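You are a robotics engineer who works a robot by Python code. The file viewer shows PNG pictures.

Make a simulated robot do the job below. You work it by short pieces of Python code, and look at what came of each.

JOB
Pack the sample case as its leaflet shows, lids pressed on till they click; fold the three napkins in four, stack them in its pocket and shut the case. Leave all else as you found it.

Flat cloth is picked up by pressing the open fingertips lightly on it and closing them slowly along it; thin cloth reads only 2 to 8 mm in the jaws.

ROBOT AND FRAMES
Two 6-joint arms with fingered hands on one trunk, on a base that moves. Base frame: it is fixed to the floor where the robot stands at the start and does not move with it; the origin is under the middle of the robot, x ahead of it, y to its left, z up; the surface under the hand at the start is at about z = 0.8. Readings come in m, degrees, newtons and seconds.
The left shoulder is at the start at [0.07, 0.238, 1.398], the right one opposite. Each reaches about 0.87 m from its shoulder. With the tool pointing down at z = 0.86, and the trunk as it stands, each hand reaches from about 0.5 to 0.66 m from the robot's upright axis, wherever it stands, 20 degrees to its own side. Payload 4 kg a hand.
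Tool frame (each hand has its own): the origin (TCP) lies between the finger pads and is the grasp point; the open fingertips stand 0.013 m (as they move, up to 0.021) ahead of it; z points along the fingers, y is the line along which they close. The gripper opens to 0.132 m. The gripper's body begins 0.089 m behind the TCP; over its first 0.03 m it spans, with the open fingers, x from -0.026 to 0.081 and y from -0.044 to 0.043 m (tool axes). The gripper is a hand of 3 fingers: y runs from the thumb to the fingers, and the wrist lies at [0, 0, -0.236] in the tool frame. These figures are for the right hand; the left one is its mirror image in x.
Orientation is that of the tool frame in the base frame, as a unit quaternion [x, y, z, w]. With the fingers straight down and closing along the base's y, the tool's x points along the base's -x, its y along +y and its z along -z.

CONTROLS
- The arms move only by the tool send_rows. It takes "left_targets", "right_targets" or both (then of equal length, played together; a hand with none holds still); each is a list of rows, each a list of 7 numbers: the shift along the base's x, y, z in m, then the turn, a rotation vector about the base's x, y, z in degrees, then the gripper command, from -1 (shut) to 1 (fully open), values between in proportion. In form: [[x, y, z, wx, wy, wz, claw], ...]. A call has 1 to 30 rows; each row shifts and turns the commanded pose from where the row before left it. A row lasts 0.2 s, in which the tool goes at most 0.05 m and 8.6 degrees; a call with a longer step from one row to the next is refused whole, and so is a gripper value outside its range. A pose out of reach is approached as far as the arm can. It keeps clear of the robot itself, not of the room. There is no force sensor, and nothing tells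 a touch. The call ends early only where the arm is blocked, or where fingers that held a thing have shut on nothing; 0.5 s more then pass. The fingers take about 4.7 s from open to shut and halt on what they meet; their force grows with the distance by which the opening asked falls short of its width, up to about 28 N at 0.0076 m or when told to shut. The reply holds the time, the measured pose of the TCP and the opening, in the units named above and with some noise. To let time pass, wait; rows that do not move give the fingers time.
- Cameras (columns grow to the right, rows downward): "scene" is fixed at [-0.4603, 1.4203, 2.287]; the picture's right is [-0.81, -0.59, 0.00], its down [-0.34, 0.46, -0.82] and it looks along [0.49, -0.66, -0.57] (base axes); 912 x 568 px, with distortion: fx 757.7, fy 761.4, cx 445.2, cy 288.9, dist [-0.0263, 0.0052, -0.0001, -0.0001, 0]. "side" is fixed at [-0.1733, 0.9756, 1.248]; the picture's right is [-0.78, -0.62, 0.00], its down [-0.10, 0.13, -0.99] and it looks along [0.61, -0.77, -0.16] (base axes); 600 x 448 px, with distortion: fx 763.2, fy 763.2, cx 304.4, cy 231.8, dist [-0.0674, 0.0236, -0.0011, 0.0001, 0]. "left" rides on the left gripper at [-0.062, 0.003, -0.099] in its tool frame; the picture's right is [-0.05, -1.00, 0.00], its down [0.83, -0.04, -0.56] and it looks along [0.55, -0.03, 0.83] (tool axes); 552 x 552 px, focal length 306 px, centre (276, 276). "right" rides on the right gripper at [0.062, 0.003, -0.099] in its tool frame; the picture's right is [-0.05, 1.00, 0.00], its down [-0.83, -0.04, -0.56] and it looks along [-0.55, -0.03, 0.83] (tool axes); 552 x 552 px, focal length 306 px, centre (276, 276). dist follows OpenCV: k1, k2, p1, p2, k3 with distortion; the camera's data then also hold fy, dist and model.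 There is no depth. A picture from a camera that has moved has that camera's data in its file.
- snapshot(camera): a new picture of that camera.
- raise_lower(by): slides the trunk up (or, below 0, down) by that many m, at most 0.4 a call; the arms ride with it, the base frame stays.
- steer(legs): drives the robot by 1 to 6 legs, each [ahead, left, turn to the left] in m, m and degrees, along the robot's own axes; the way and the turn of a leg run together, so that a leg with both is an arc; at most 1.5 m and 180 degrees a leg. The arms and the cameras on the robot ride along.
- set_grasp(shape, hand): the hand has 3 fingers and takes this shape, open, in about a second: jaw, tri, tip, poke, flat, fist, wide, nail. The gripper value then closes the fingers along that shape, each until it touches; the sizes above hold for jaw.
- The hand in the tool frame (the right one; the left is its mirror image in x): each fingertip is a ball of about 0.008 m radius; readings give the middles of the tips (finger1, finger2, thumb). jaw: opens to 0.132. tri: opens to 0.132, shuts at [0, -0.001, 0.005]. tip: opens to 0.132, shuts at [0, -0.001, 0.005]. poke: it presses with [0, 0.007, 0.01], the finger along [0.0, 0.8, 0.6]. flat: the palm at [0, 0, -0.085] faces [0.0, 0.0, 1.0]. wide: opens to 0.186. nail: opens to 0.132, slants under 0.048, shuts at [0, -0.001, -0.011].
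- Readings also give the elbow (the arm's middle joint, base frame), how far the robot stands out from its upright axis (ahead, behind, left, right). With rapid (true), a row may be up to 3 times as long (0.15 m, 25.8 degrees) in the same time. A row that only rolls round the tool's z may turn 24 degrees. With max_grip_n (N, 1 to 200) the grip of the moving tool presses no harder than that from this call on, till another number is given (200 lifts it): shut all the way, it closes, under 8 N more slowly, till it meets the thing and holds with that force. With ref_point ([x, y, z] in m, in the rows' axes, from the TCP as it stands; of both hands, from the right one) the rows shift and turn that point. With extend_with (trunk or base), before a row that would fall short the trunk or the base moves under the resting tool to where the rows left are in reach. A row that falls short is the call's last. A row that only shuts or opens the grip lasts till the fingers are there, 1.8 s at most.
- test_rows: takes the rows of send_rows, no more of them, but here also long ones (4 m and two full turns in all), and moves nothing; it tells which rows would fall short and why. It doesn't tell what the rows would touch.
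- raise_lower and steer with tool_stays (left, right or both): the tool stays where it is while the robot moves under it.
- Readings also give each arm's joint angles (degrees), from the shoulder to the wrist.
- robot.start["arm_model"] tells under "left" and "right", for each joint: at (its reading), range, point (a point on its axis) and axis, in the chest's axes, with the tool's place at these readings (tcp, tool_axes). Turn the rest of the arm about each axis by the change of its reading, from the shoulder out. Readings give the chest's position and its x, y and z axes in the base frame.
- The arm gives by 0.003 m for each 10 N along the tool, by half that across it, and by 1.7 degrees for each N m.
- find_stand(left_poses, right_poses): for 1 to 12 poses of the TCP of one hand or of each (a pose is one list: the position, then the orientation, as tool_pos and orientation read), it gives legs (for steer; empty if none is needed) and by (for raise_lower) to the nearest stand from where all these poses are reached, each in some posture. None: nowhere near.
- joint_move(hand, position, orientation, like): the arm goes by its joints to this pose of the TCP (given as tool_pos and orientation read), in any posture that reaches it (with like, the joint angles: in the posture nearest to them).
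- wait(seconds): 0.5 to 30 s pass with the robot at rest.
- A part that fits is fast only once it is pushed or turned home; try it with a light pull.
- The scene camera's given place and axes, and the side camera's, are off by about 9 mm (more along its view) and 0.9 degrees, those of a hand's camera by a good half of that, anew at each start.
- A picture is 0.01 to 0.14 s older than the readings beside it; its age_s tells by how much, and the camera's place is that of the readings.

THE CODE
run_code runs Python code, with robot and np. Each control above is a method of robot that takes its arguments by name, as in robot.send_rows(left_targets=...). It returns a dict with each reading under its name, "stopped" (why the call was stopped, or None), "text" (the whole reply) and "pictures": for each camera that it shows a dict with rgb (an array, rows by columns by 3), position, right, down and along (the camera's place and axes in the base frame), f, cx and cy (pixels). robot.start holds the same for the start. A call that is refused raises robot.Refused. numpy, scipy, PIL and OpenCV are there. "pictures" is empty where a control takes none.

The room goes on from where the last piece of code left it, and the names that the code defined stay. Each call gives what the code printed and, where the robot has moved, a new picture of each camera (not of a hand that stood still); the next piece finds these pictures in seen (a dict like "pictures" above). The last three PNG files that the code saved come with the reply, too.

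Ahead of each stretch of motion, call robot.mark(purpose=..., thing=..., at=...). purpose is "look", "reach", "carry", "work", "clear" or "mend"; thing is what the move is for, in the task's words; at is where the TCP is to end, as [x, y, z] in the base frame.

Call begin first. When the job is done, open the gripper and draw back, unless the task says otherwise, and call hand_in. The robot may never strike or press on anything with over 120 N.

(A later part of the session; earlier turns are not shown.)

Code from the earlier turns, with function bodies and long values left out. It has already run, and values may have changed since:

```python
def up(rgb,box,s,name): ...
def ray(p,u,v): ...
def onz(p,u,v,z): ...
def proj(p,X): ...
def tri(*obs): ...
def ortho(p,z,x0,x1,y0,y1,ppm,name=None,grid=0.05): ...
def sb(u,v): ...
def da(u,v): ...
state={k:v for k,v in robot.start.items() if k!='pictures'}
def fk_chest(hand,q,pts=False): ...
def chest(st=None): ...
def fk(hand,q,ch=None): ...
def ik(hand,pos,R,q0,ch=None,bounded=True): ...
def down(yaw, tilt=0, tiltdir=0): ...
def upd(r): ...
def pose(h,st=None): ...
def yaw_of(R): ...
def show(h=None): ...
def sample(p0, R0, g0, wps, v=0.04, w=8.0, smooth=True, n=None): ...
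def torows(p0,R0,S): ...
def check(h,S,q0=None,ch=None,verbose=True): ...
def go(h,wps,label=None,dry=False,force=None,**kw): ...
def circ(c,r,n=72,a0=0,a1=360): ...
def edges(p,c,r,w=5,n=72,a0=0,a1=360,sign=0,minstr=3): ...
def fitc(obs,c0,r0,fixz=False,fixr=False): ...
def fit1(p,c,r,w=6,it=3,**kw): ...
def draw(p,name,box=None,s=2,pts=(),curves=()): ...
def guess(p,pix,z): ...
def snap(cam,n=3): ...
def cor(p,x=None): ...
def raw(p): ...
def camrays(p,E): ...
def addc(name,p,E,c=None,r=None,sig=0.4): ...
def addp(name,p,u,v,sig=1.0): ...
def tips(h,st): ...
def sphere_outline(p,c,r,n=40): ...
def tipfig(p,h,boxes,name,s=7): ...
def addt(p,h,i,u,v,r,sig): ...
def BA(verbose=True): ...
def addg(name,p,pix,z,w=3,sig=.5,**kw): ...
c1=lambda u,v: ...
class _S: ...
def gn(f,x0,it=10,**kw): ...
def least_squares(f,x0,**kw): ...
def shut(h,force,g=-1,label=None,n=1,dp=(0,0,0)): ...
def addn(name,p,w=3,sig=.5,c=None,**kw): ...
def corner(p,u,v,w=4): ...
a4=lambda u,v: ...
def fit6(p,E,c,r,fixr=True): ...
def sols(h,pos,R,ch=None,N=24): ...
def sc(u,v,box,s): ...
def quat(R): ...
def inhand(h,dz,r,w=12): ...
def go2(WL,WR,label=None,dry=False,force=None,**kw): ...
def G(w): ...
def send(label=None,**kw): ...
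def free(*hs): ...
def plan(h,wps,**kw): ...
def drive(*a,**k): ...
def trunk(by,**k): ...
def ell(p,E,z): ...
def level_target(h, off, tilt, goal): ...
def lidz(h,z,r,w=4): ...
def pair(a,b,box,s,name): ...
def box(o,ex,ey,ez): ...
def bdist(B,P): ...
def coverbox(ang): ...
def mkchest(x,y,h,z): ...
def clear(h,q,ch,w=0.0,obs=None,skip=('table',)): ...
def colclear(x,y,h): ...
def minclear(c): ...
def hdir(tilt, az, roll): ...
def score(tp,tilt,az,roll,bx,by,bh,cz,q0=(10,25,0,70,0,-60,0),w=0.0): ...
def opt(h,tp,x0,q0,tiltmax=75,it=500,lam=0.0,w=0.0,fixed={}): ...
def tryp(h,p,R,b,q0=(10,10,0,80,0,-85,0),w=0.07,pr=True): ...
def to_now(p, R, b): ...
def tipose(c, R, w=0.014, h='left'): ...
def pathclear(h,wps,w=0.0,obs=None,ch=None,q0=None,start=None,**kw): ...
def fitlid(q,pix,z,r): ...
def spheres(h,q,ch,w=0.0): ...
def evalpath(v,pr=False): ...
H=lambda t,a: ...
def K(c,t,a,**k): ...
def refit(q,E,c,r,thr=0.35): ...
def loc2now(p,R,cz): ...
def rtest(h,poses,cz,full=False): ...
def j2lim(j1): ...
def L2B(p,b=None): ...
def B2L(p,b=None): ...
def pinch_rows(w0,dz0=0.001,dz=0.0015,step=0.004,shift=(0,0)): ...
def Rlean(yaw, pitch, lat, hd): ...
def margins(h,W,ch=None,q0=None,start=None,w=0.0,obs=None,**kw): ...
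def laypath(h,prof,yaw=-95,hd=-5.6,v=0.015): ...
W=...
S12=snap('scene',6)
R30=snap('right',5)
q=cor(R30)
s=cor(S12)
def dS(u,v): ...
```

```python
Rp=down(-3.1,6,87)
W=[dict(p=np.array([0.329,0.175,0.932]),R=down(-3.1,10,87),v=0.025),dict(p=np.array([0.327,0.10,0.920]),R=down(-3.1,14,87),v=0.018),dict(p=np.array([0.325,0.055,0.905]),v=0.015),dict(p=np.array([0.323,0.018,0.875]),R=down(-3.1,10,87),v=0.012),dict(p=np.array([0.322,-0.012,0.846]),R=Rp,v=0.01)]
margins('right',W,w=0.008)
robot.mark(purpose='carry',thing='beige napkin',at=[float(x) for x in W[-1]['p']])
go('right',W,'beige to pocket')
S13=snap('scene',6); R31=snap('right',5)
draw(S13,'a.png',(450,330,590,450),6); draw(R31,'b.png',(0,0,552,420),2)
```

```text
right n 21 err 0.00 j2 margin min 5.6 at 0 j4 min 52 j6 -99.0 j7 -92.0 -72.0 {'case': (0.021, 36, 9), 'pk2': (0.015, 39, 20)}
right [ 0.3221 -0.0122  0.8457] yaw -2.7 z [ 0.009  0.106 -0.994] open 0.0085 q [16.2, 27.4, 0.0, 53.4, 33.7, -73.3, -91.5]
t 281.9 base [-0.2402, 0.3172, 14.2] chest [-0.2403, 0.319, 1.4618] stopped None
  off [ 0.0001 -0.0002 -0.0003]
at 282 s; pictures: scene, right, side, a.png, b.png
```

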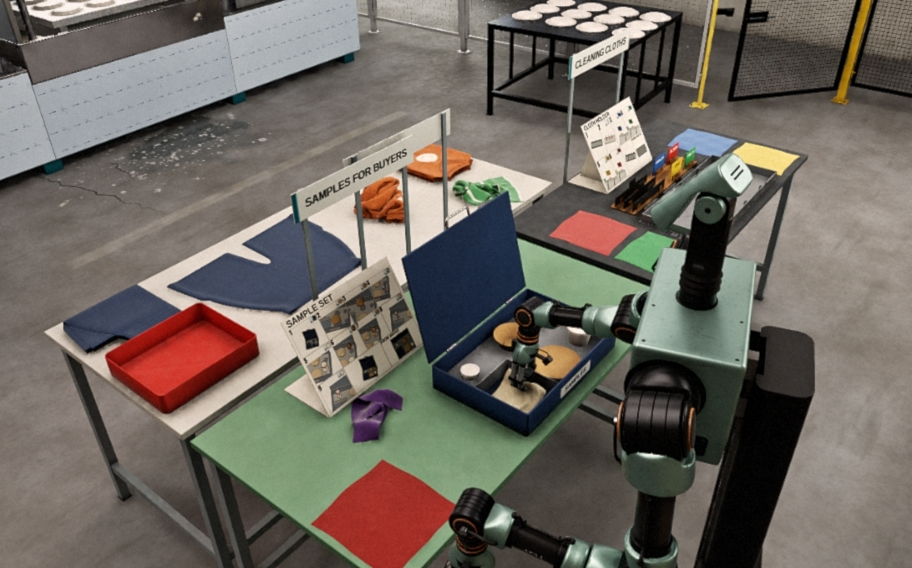

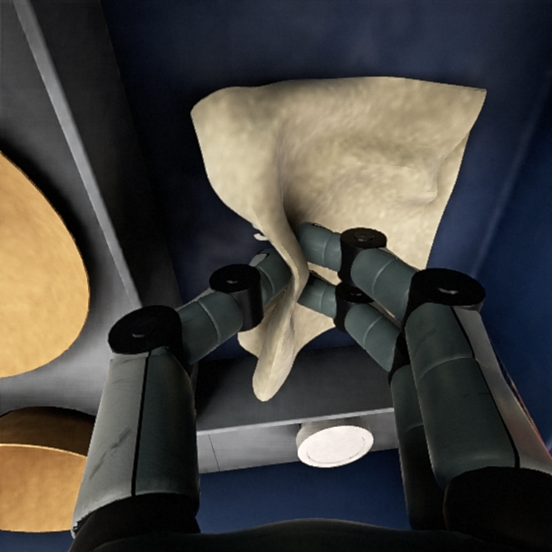

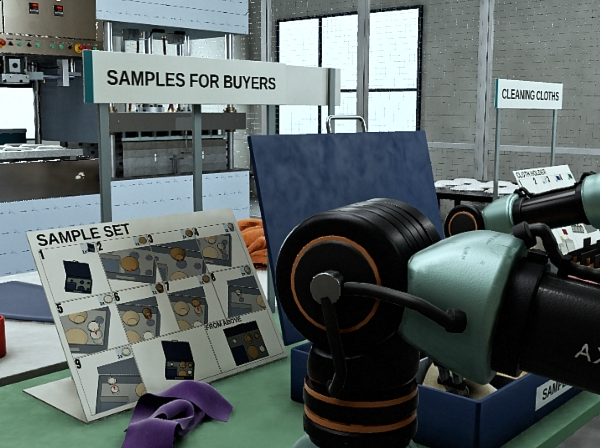

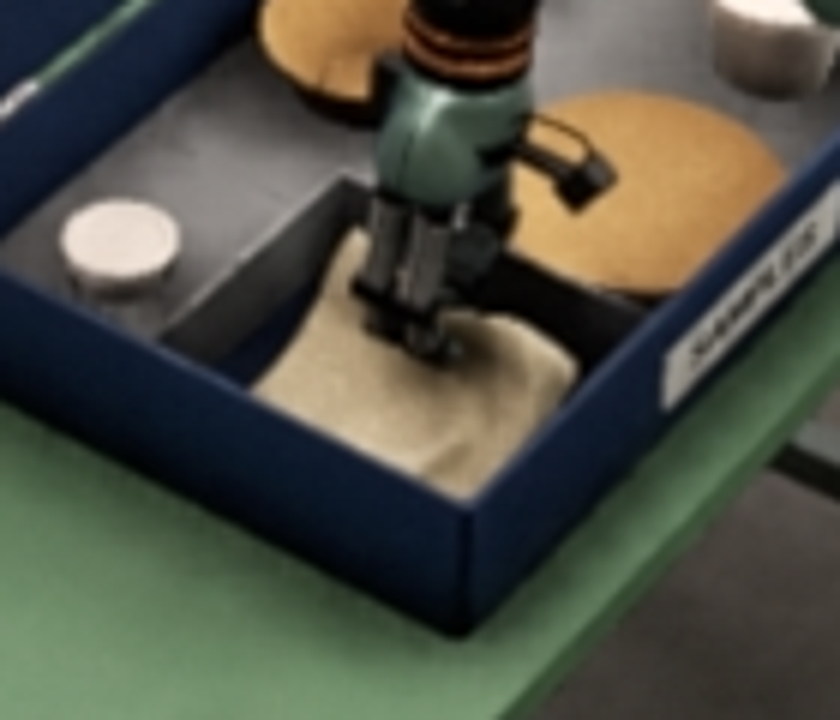

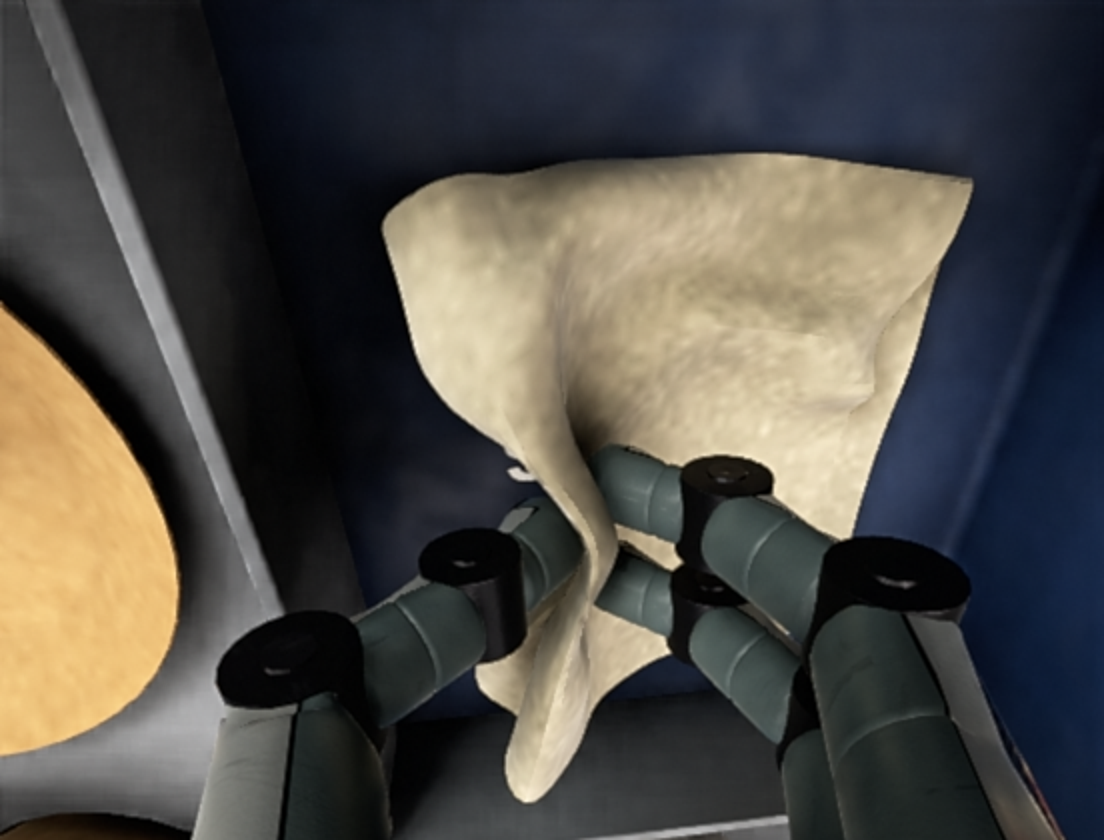

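```python
q=cor(R31)
print(onz(q,486,90,0.812),onz(q,428,268,0.81),onz(q,239,342,0.812),onz(q,239,342,0.83),onz(q,192,112,0.84),onz(q,263,400,0.86))
ortho(q,0.81,0.2,0.45,-0.1,0.15,3600,'a.png');
```

```text
[0.2688 0.0784 0.812 ] [0.3566 0.0714 0.81  ] [ 0.3921 -0.0442  0.812 ] [ 0.3739 -0.0412  0.83  ] [ 0.2618 -0.0375  0.84  ] [ 0.3846 -0.0313  0.86  ]
at 282 s; pictures: a.png
```

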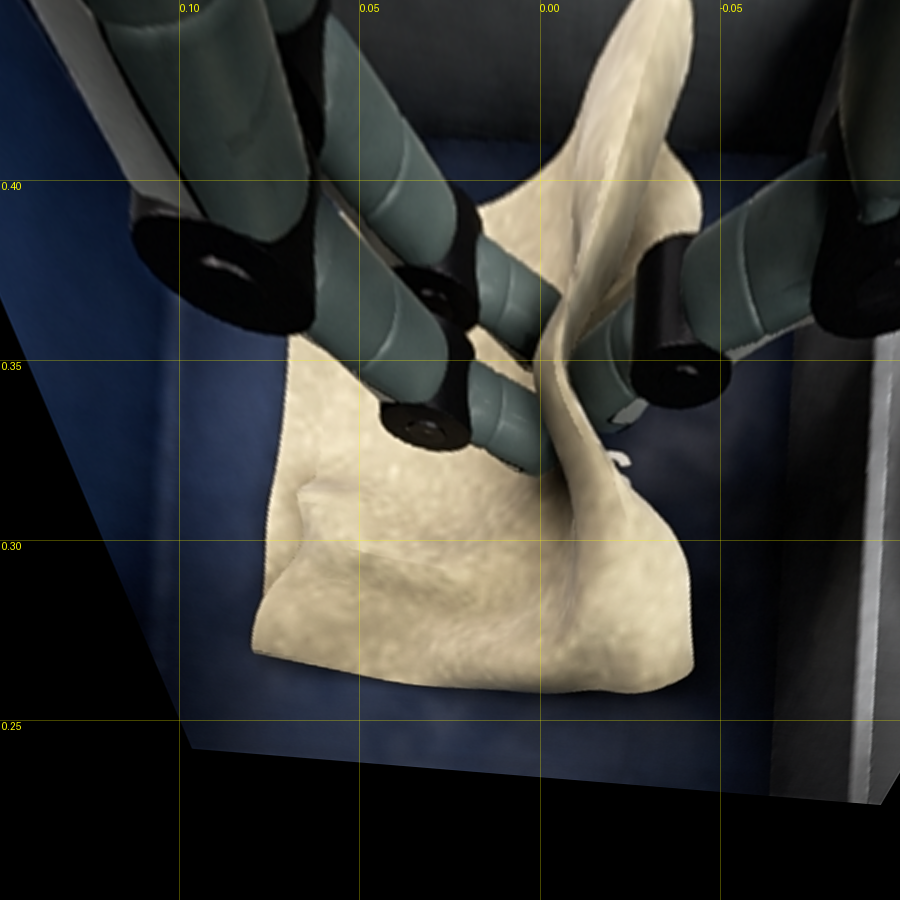

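```python
W=[dict(p=np.array([0.322,-0.013,0.836]),R=down(-3.1,4,-93),v=0.006),dict(p=np.array([0.3215,-0.018,0.840]),R=down(-3.1,10,-93),g=G(0.032),n=6),dict(p=np.array([0.321,-0.028,0.858]),v=0.008),dict(p=np.array([0.321,-0.025,0.885]),v=0.015),dict(p=np.array([0.33,0.0,0.935]),R=down(-10),g=G(0.05),v=0.025)]
margins('right',W,w=0.032)
robot.mark(purpose='clear',thing='beige napkin',at=[float(x) for x in W[-1]['p']])
go('right',W,'beige release')
S13=snap('scene',6); R32=snap('right',5)
draw(S13,'a.png',(450,330,590,450),6); ortho(cor(R32),0.812,0.2,0.45,-0.1,0.15,3600,'b.png');
```

```text
right n 16 err 0.00 j2 margin min 30.5 at 7 j4 min 53 j6 -90.0 j7 -90.0 -73.0 {'pk2': (0.007, 39, 0)}
right [0.3285 0.0003 0.9341] yaw -9.8 z [-0.002 -0.002 -1.   ] open 0.0496 q [13.2, 29.3, 0.0, 75.2, 28.4, -90.2, -73.3]
t 285.6 base [-0.2402, 0.3172, 14.2] chest [-0.2402, 0.3191, 1.4618] stopped None
  off [-0.0015  0.0003 -0.0009]
at 286 s; pictures: scene, right, side, a.png, b.png
```

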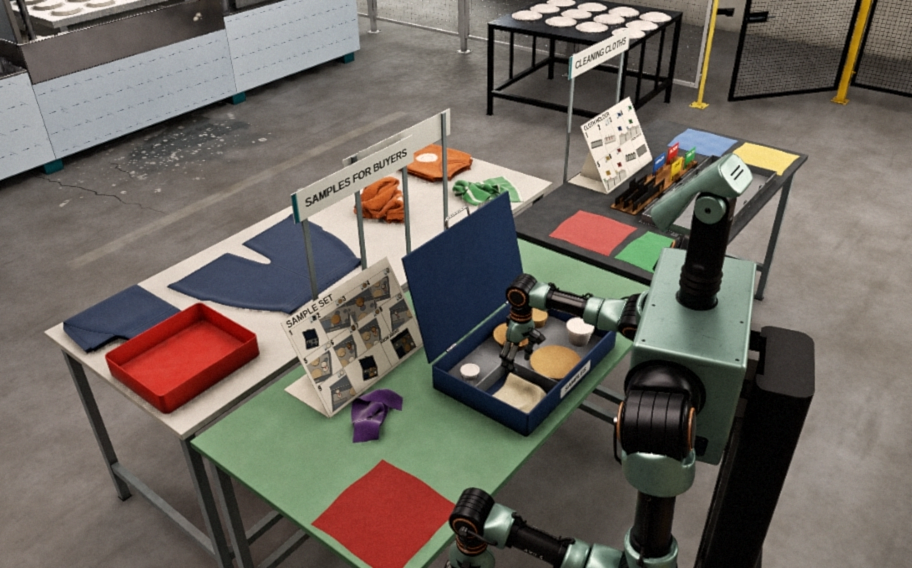

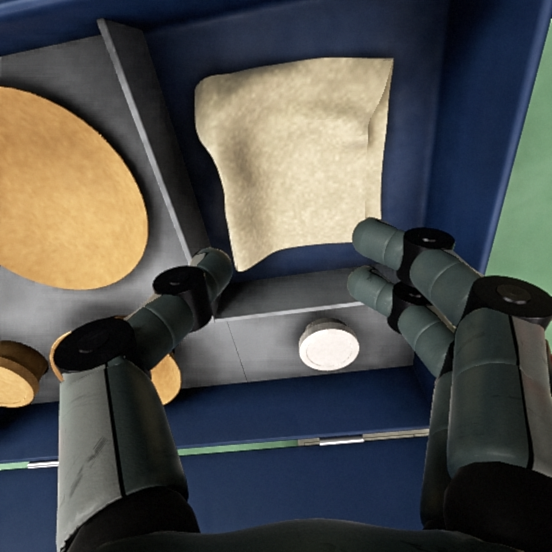

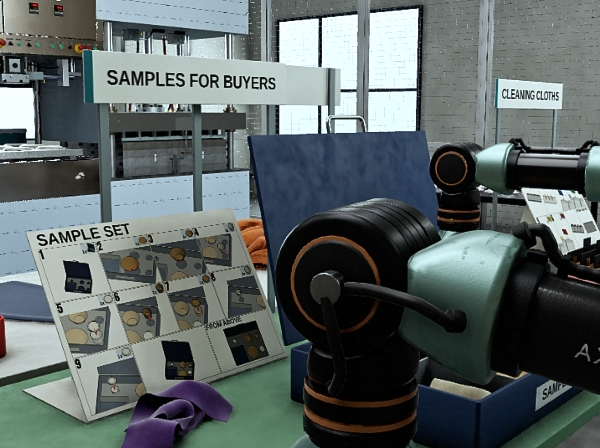

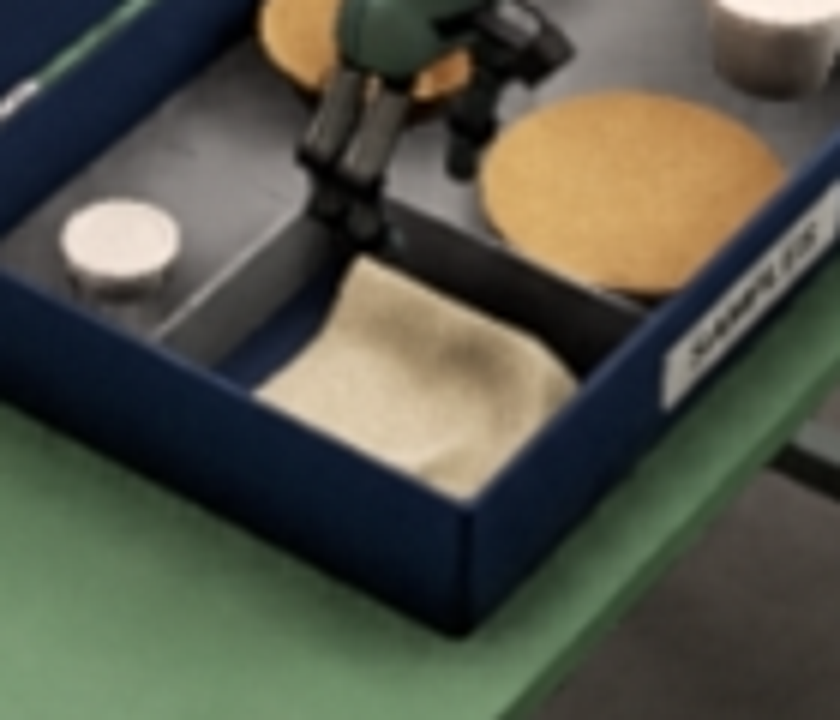

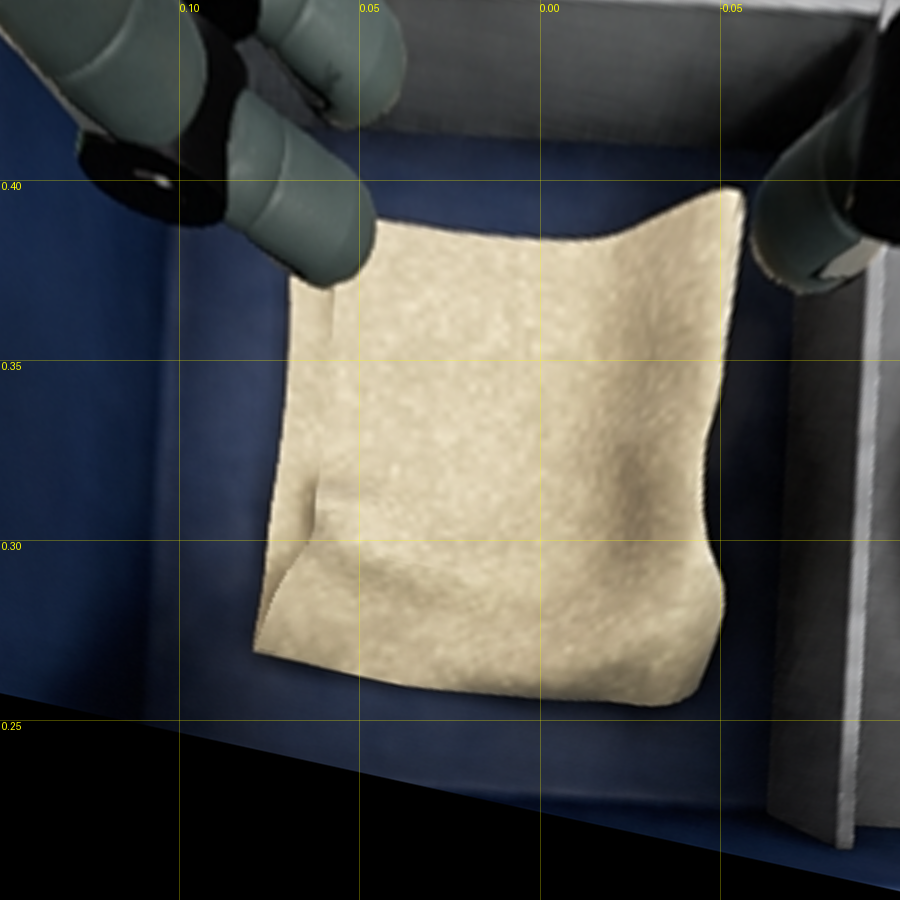

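```python
q=cor(R32); s=cor(S13)
def dS(u,v): return 450+(u+.5)/6-.5,330+(v+.5)/6-.5
print('spine far',tri((s,*dS(362,258)),(q,240,270)))
print('spine near-ish',tri((s,*dS(535,340)),(q,197,125)))
q31=cor(R31)
print('trail corner',tri((q31,486,90),(q,393,58)))
draw(R32,'a.png',(180,40,410,290),4.5)
D13=snap('side',6); draw(D13,'b.png',(400,340,520,430),8)
```

```text
spine far (array([ 0.3836, -0.0473,  0.8334]), [array([0., 0.]), array([0. , 0.1])])
spine near-ish (array([ 0.2797, -0.0404,  0.838 ]), [array([ 1.4, -0. ]), array([5.1, 5.1])])
trail corner (array([0.2692, 0.0806, 0.8089]), [array([-0. ,  0.1]), array([ 0. , -0.1])])
at 286 s; pictures: a.png, b.png
```

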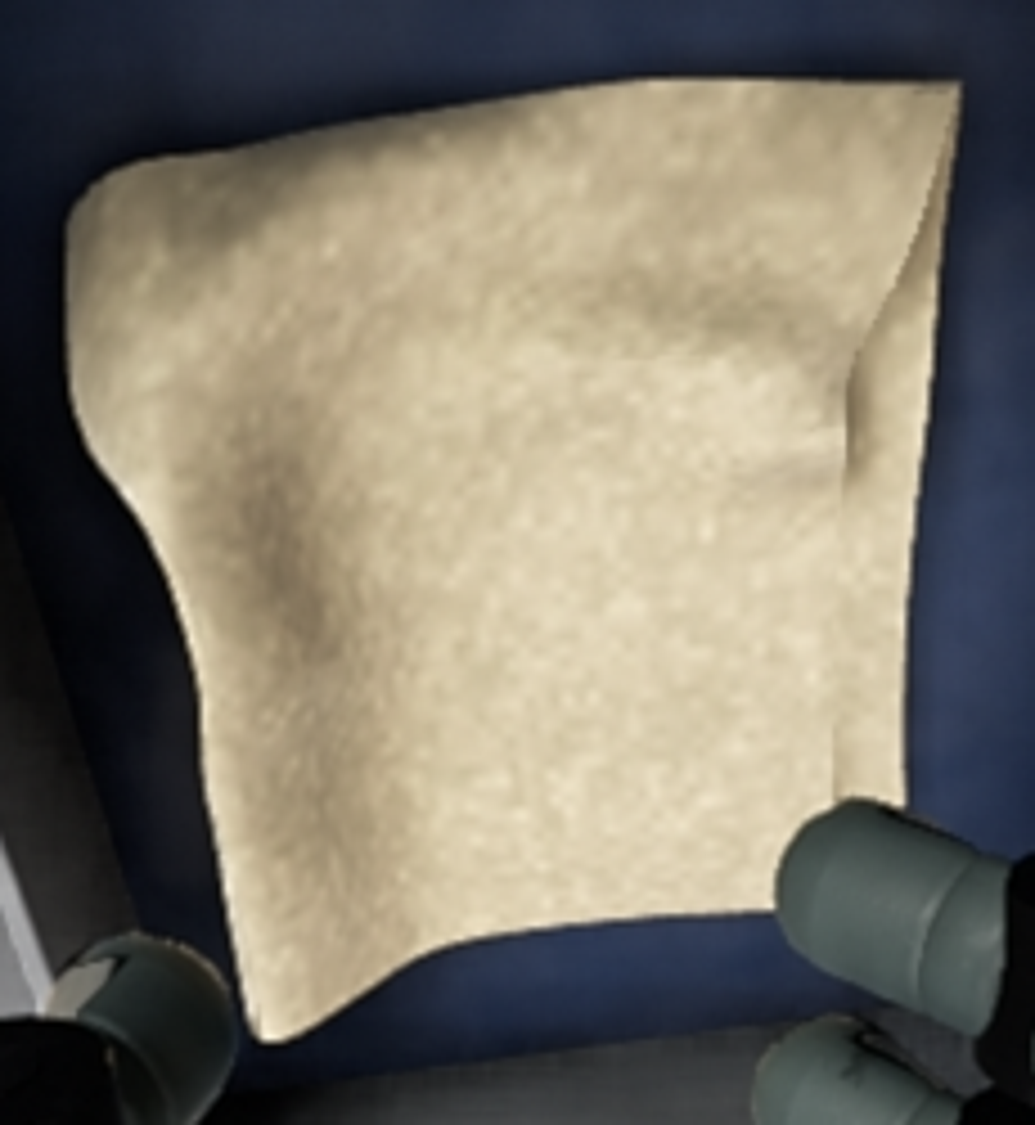

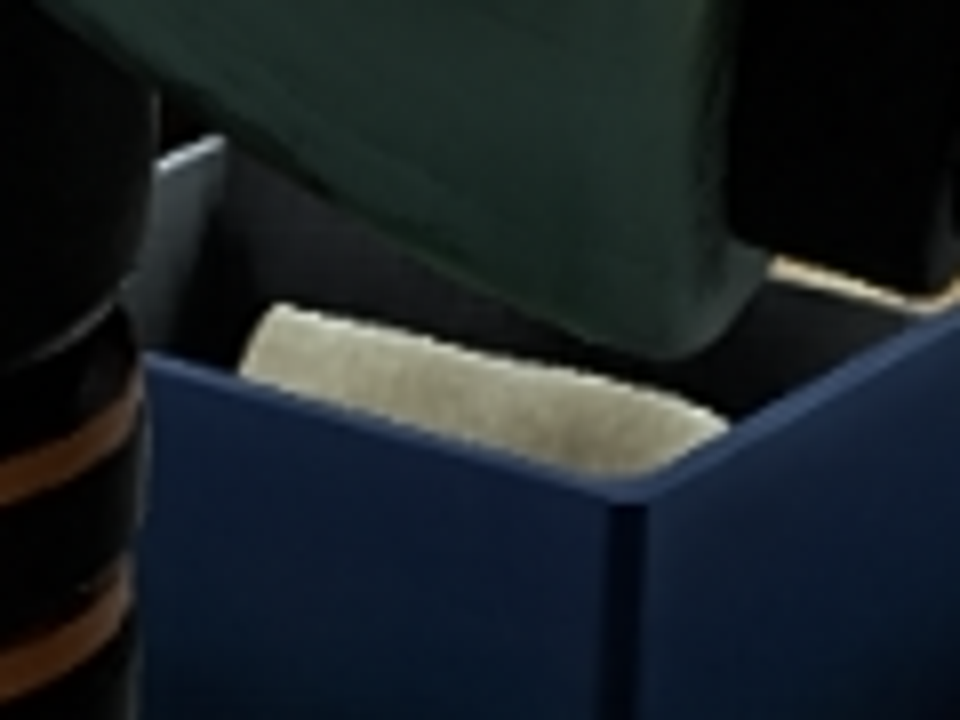

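```python
Rs=down(-93.1,5,-93)
W=[dict(p=np.array([0.324,-0.005,0.915]),R=down(-75),g=G(0.058),v=0.03),dict(p=np.array([0.3225,-0.012,0.875]),R=Rs,v=0.02),dict(p=np.array([0.322,-0.016,0.846]),v=0.012),dict(p=np.array([0.321,-0.032,0.836]),v=0.006),dict(p=np.array([0.3205,-0.042,0.823]),v=0.005)]
margins('right',W,w=0.058)
robot.mark(purpose='work',thing='beige napkin (smooth the fold flat)',at=[float(x) for x in W[-1]['p']])
go('right',W,'pat beige',w=12) if False else None
S,rows=plan('right',W); print(len(rows))
send('pat beige',right_targets=rows); show('right')
S13=snap('scene',6); R33=snap('right',5)
draw(S13,'a.png',(450,330,590,450),6); draw(R33,'b.png',(0,0,552,420),2)
```

```text
right n 21 err 0.00 j2 margin min 32.9 at 13 j4 min 46 j6 -90.0 j7 -70.0 7.0 {'front': (0.024, 38, 14), 'pk1': (0.027, 30, 19), 'pk2': (0.005, 35, 20)}
21
right [ 0.3202 -0.0416  0.8231] yaw -93.1 z [-0.009 -0.086 -0.996] open 0.0571 q [19.5, 24.3, 0.0, 46.3, 19.2, -69.6, 1.4]
t 290.2 base [-0.2402, 0.3172, 14.2] chest [-0.2407, 0.3195, 1.4618] stopped None
at 290 s; pictures: scene, right, side, a.png, b.png
```

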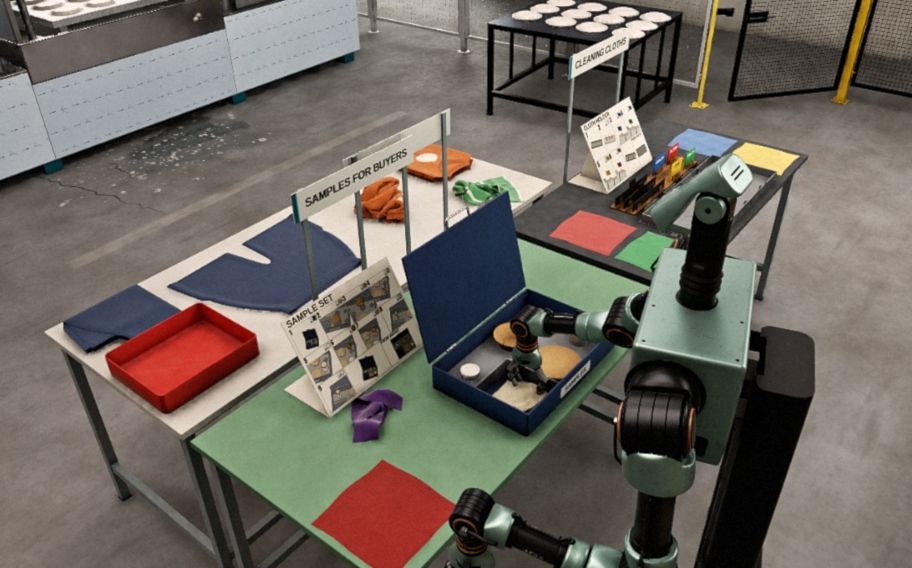

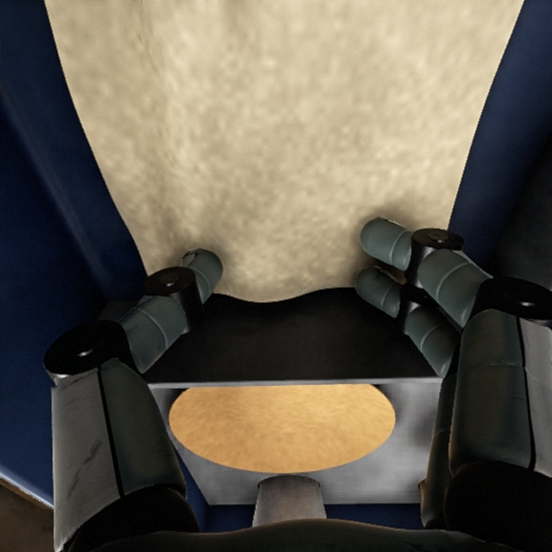

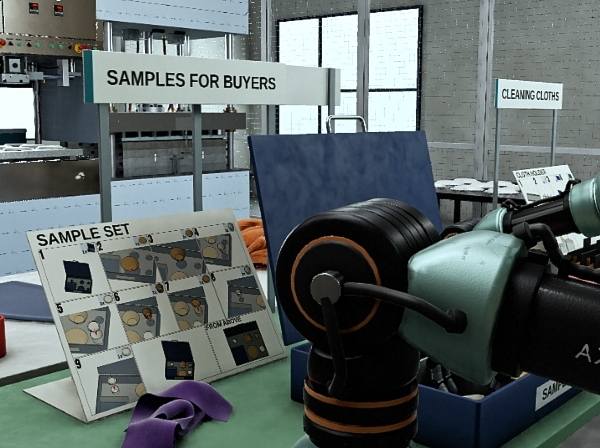

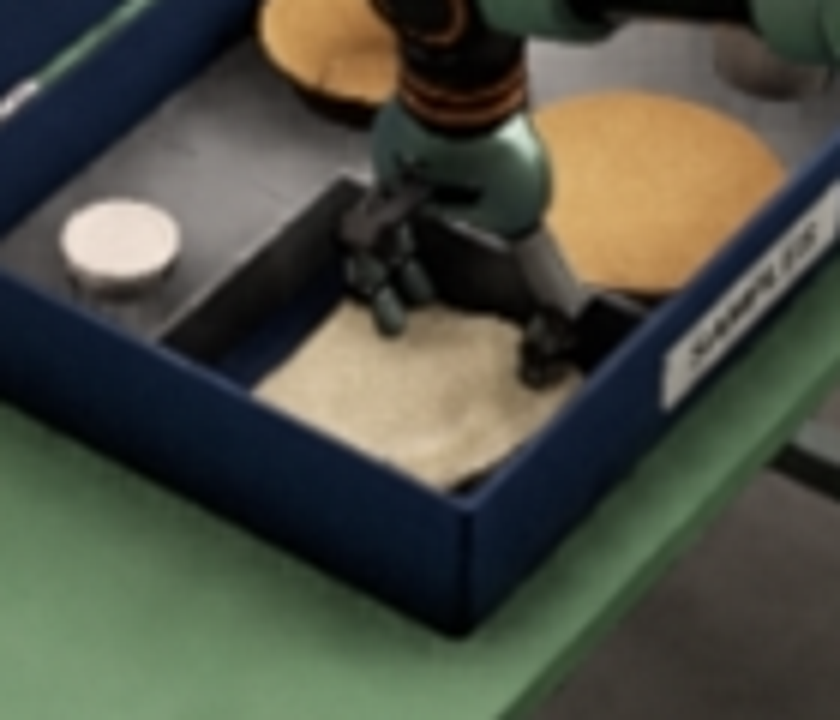

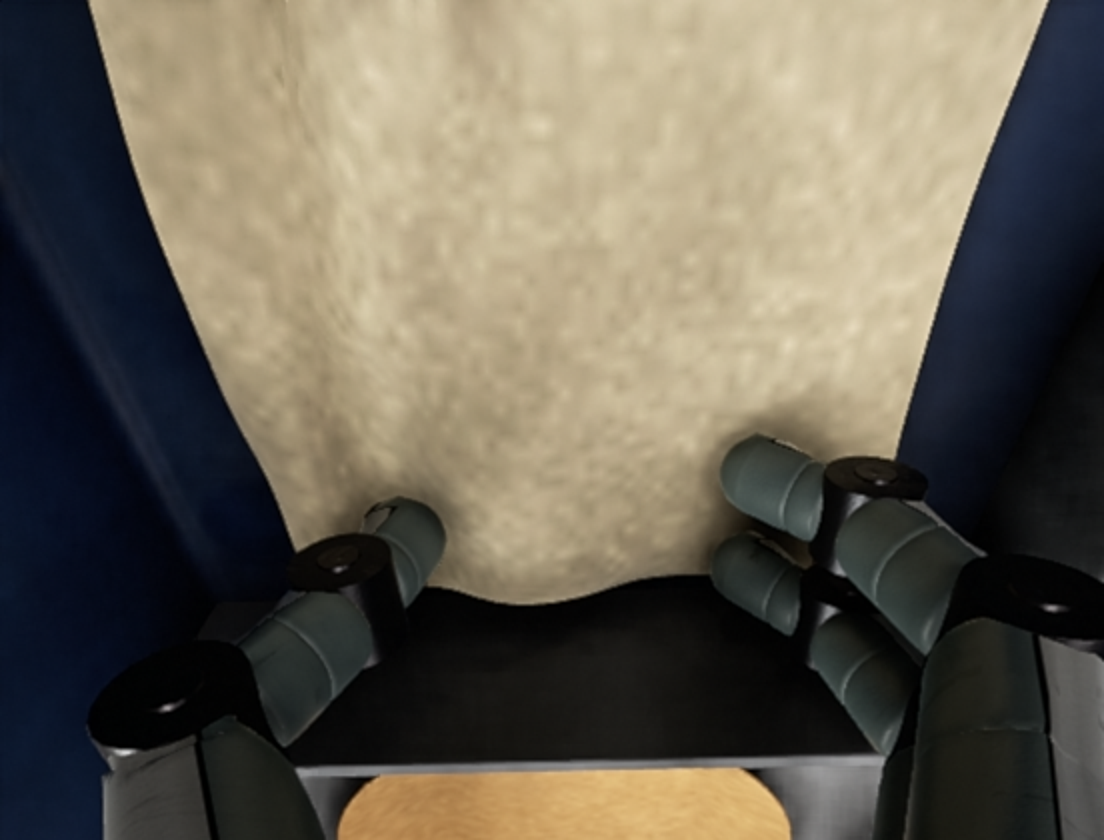

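```python
W=[dict(p=np.array([0.321,-0.040,0.84]),v=0.01),dict(p=np.array([0.323,-0.03,0.90]),R=down(-90),v=0.025),dict(p=np.array([0.33,-0.01,0.945]),R=down(-85),g=G(0.056),v=0.03)]
margins('right',W,w=0.058)
robot.mark(purpose='clear',thing='beige napkin',at=[float(x) for x in W[-1]['p']])
go('right',W,'pat off')
S14=snap('scene',6); R34=snap('right',5)
draw(S14,'a.png',(450,330,590,450),6); ortho(cor(R34),0.812,0.2,0.45,-0.1,0.15,3600,'b.png');
```

```text
right n 7 err 0.00 j2 margin min 34.1 at 0 j4 min 47 j6 -91.0 j7 2.0 3.0 {'front': (0.024, 38, 0), 'pk1': (0.029, 30, 0), 'pk2': (0.005, 35, 0)}
right [ 0.3293 -0.0099  0.9448] yaw -85.1 z [ 0.    -0.003 -1.   ] open 0.0564 q [13.0, 31.3, 0.0, 76.2, 30.3, -91.1, 2.1]
t 292.0 base [-0.2402, 0.3172, 14.1] chest [-0.2402, 0.3191, 1.4618] stopped None
  off [-0.0007  0.0001 -0.0002]
at 292 s; pictures: scene, right, side, a.png, b.png
```

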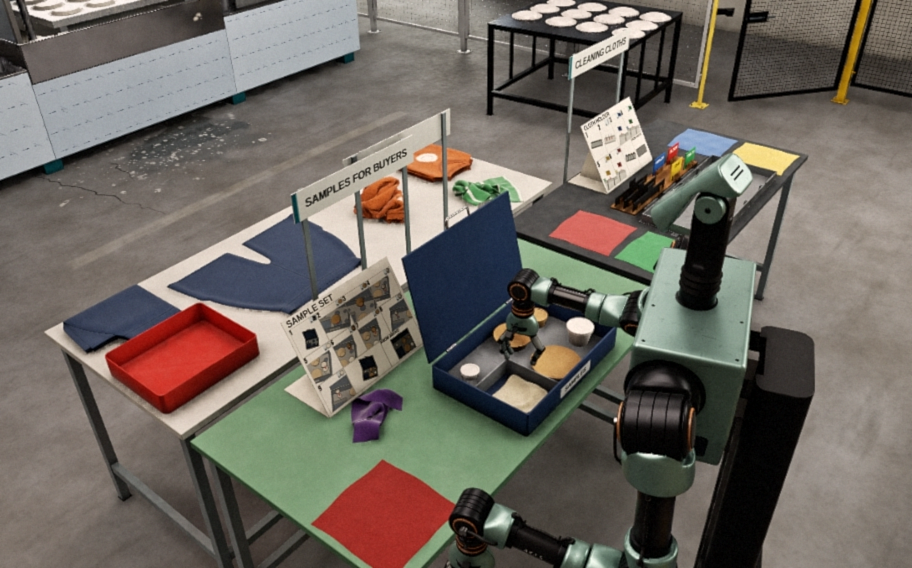

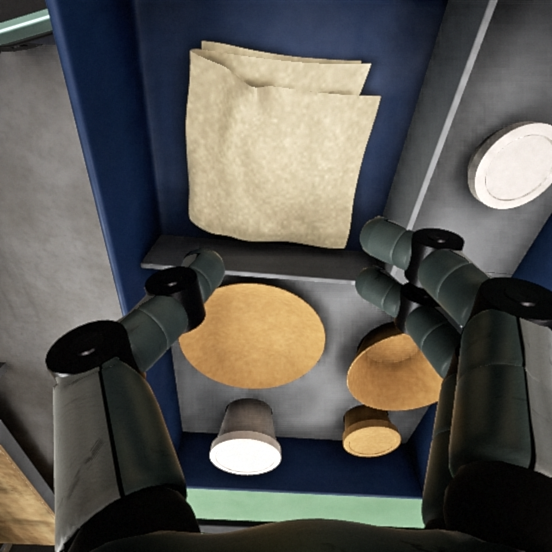

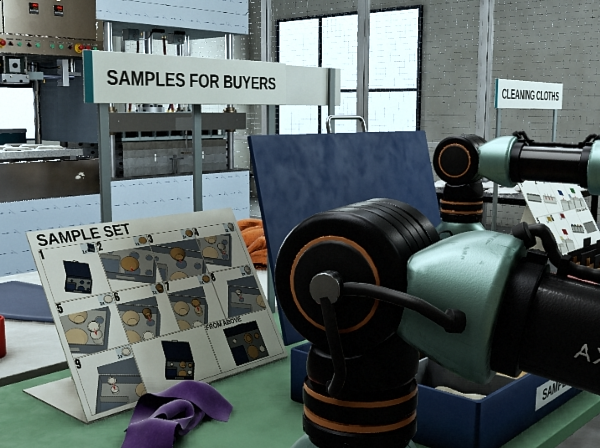

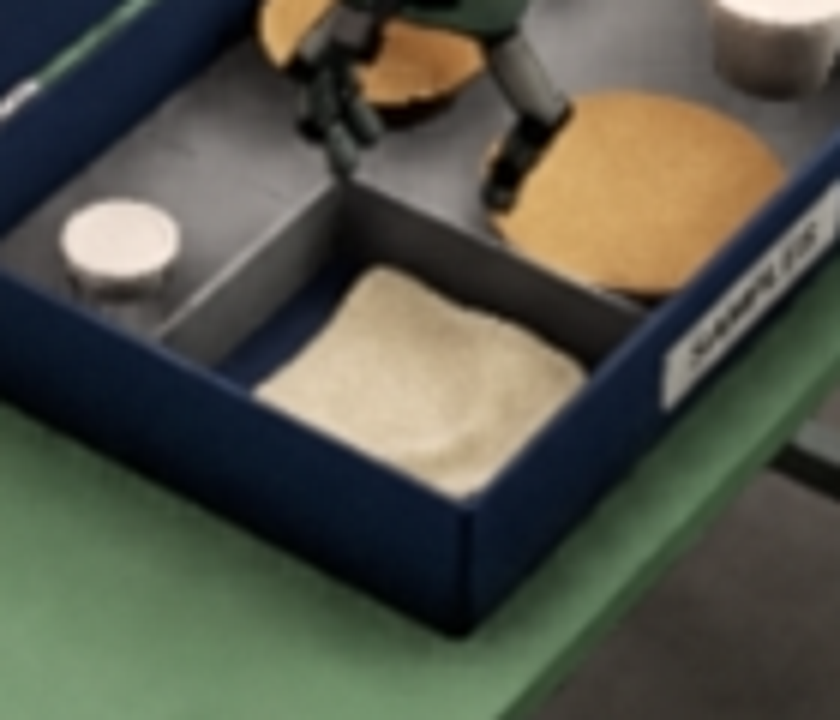

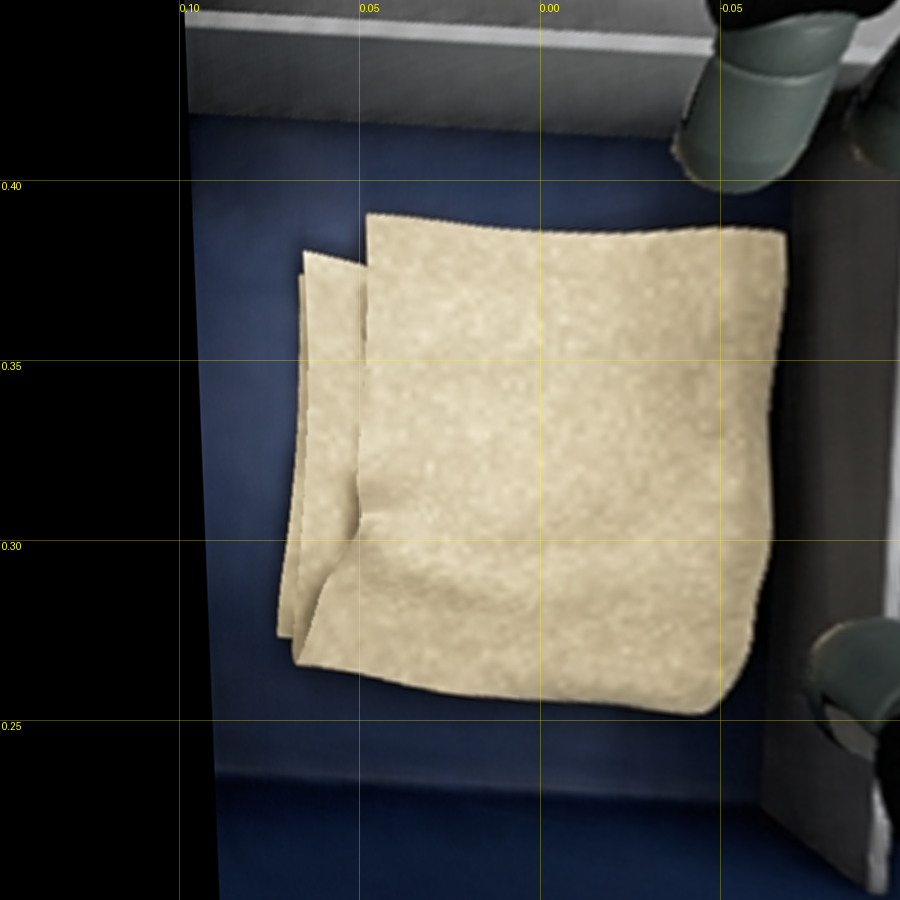

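```python
hd=state['robot x, y, heading'][2]
WL=[dict(p=L2B((0.55,0.19,0.955)),R=down(hd-90),g=G(0.062)),dict(p=L2B((0.607,0.105,0.955)),R=down(hd-90,1.4,hd))]
WR=[dict(p=L2B((0.56,-0.20,0.955)),R=down(hd-90),g=G(0.062)),dict(p=L2B((0.607,-0.105,0.955)),R=down(hd-90,1.4,hd))]
margins('left',WL,w=0.06); margins('right',WR,w=0.06)
SL,rl=plan('left',WL,n=12); SR,rr=plan('right',WR,n=12)
t=robot.test_rows(left_targets=rl,right_targets=rr)['text']; print(t[:200])
if t.startswith('every'):
    robot.mark(purpose='reach',thing='red napkin',at=[0.379,0.635,0.815])
    send('to red',left_targets=rl,right_targets=rr)
    drive(-0.232,0.5585,-2.7)
    S15=snap('scene',5); L45=snap('left',4); R35=snap('right',4)
    a=ortho(cor(L45),0.802,0.2,0.56,0.36,0.72,1800,'a.png'); b=ortho(cor(R35),0.802,0.2,0.56,0.36,0.72,1800,'b.png')
```

```text
left n 9 err 0.00 j2 margin min 2.4 at 7 j4 min 43 j6 -101.0 j7 0.0 10.0 {}
right n 11 err 0.00 j2 margin min 2.8 at 10 j4 min 44 j6 -97.0 j7 1.0 10.0 {}
every row is in reach
left fingertips at the last pose, as now bent (base frame): [[0.353, 0.563, 0.95], [0.347, 0.586, 0.95], [0.295, 0.56, 0.949]]
right fingertips at the last pose, as now bent (bas
left [0.3802 0.6314 0.9541] yaw -93.3 z [ 0.023 -0.003 -1.   ] open 0.0612 q [39.8, -13.9, 0.0, 45.7, -10.8, -84.8, 9.6]
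right [0.3684 0.4216 0.9542] yaw -93.2 z [ 0.02  -0.003 -1.   ] open 0.0612 q [39.8, -13.4, 0.0, 45.8, -10.6, -85.2, 9.3]
t 297.7 base [-0.2332, 0.5634, -3.3] chest [-0.2289, 0.564, 1.4618] stopped None
at 298 s; pictures: scene, right, left, side, a.png, b.png
```

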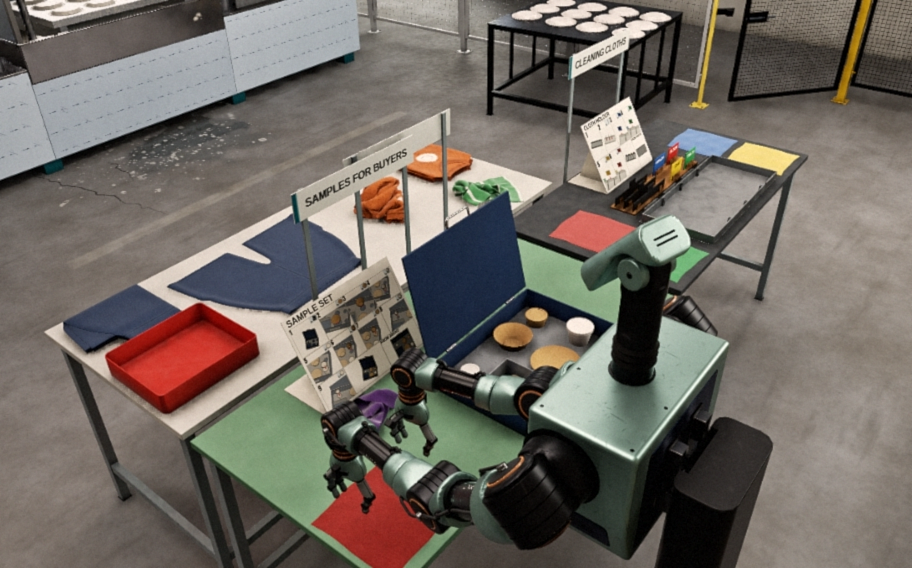

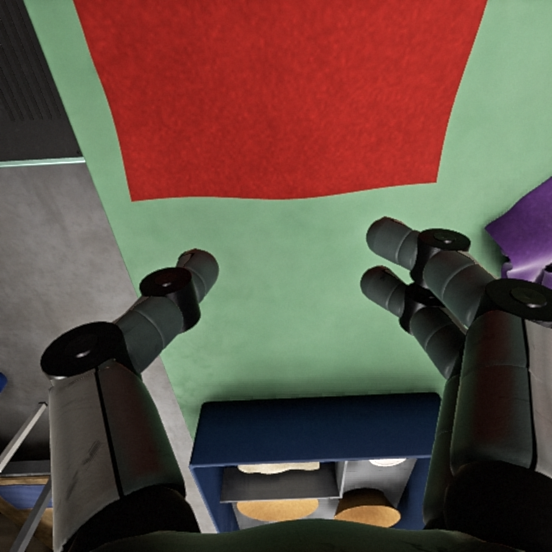

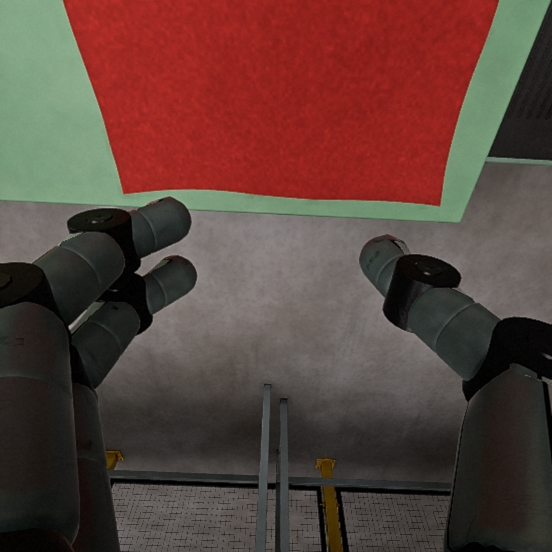

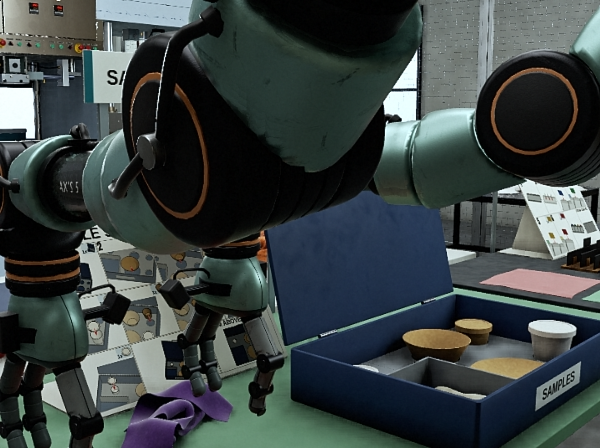

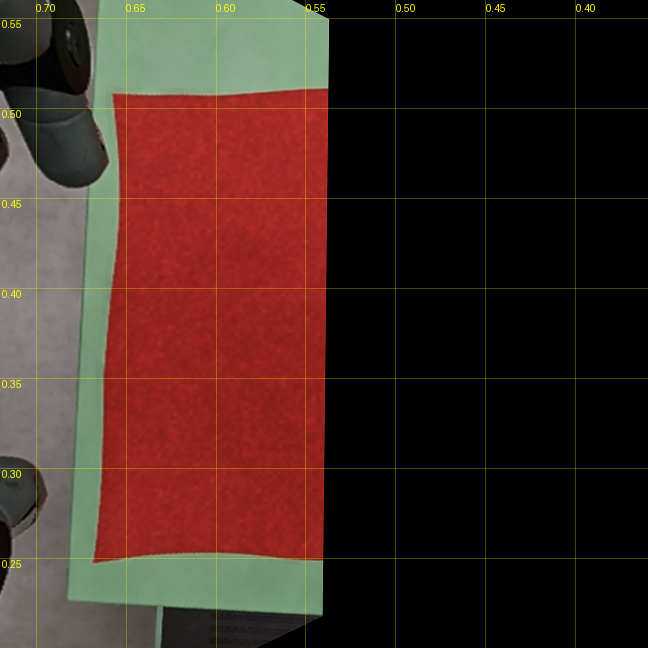

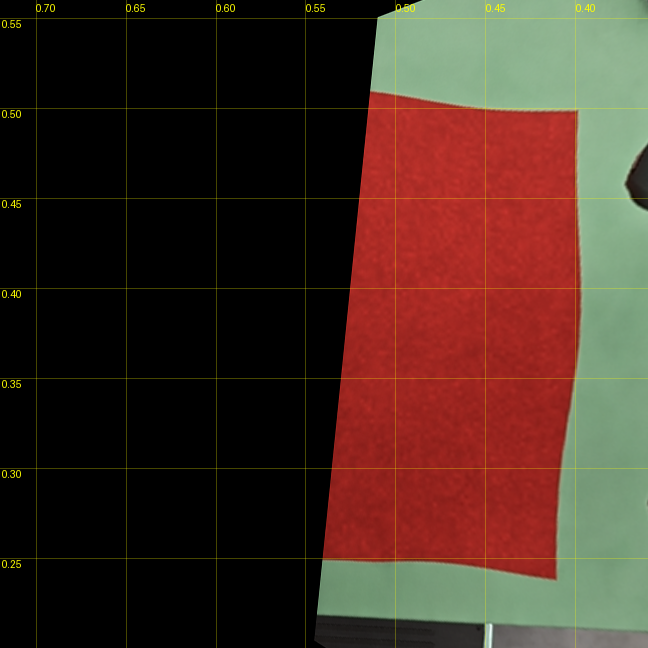

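```python
trunk(-0.132)
RL=down(-92.6,1.5,-2.6); RR=down(-92.6,1.5,-2.6)
WL=[dict(p=np.array([0.379,0.632,0.819]),R=RL,n=1),dict(p=np.array([0.379,0.632,0.8112]),v=0.003)]
WR=[dict(p=np.array([0.370,0.427,0.819]),R=RR,n=1),dict(p=np.array([0.370,0.427,0.8110]),v=0.003)]
margins('left',WL,w=0.06); margins('right',WR,w=0.06)
go2(WL,WR,'press red')
print([np.round(t[2],4) for t in tips('left',state)],[np.round(t[2],4) for t in tips('right',state)])
```

```text
left [0.3799 0.6303 0.8234] yaw -93.4 z [ 0.023 -0.003 -1.   ] open 0.0612 q [39.9, -13.9, 0.0, 45.7, -10.7, -85.0, 9.6]
right [0.368  0.421  0.8227] yaw -93.2 z [ 0.02  -0.003 -1.   ] open 0.0612 q [40.0, -13.4, 0.0, 45.6, -10.6, -85.2, 9.4]
t 299.9 base [-0.2332, 0.5633, -3.4] chest [-0.2299, 0.5627, 1.3295] stopped None
left n 5 err 0.00 j2 margin min 2.3 at 0 j4 min 41 j6 -84.0 j7 10.0 11.0 {}
right n 5 err 0.00 j2 margin min 2.5 at 1 j4 min 39 j6 -84.0 j7 10.0 10.0 {}
left [0.3792 0.6322 0.8152] yaw -92.6 z [ 0.02   0.002 -1.   ] open 0.0612 q [40.8, -13.6, 0.0, 42.6, -10.7, -83.0, 10.7]
right [0.3703 0.4271 0.8143] yaw -92.8 z [ 0.023  0.005 -1.   ] open 0.0615 q [41.8, -13.5, 0.0, 40.8, -10.0, -82.0, 9.7]
t 301.4 base [-0.2332, 0.5633, -3.4] chest [-0.2317, 0.5628, 1.3296] stopped None
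  off [0.0002 0.0002 0.004 ] [0.0003 0.0001 0.0033]
[np.float64(0.8116), np.float64(0.8102), np.float64(0.81)] [np.float64(0.8109), np.float64(0.8093), np.float64(0.8099)]
at 301 s; pictures: scene, right, left, side
```

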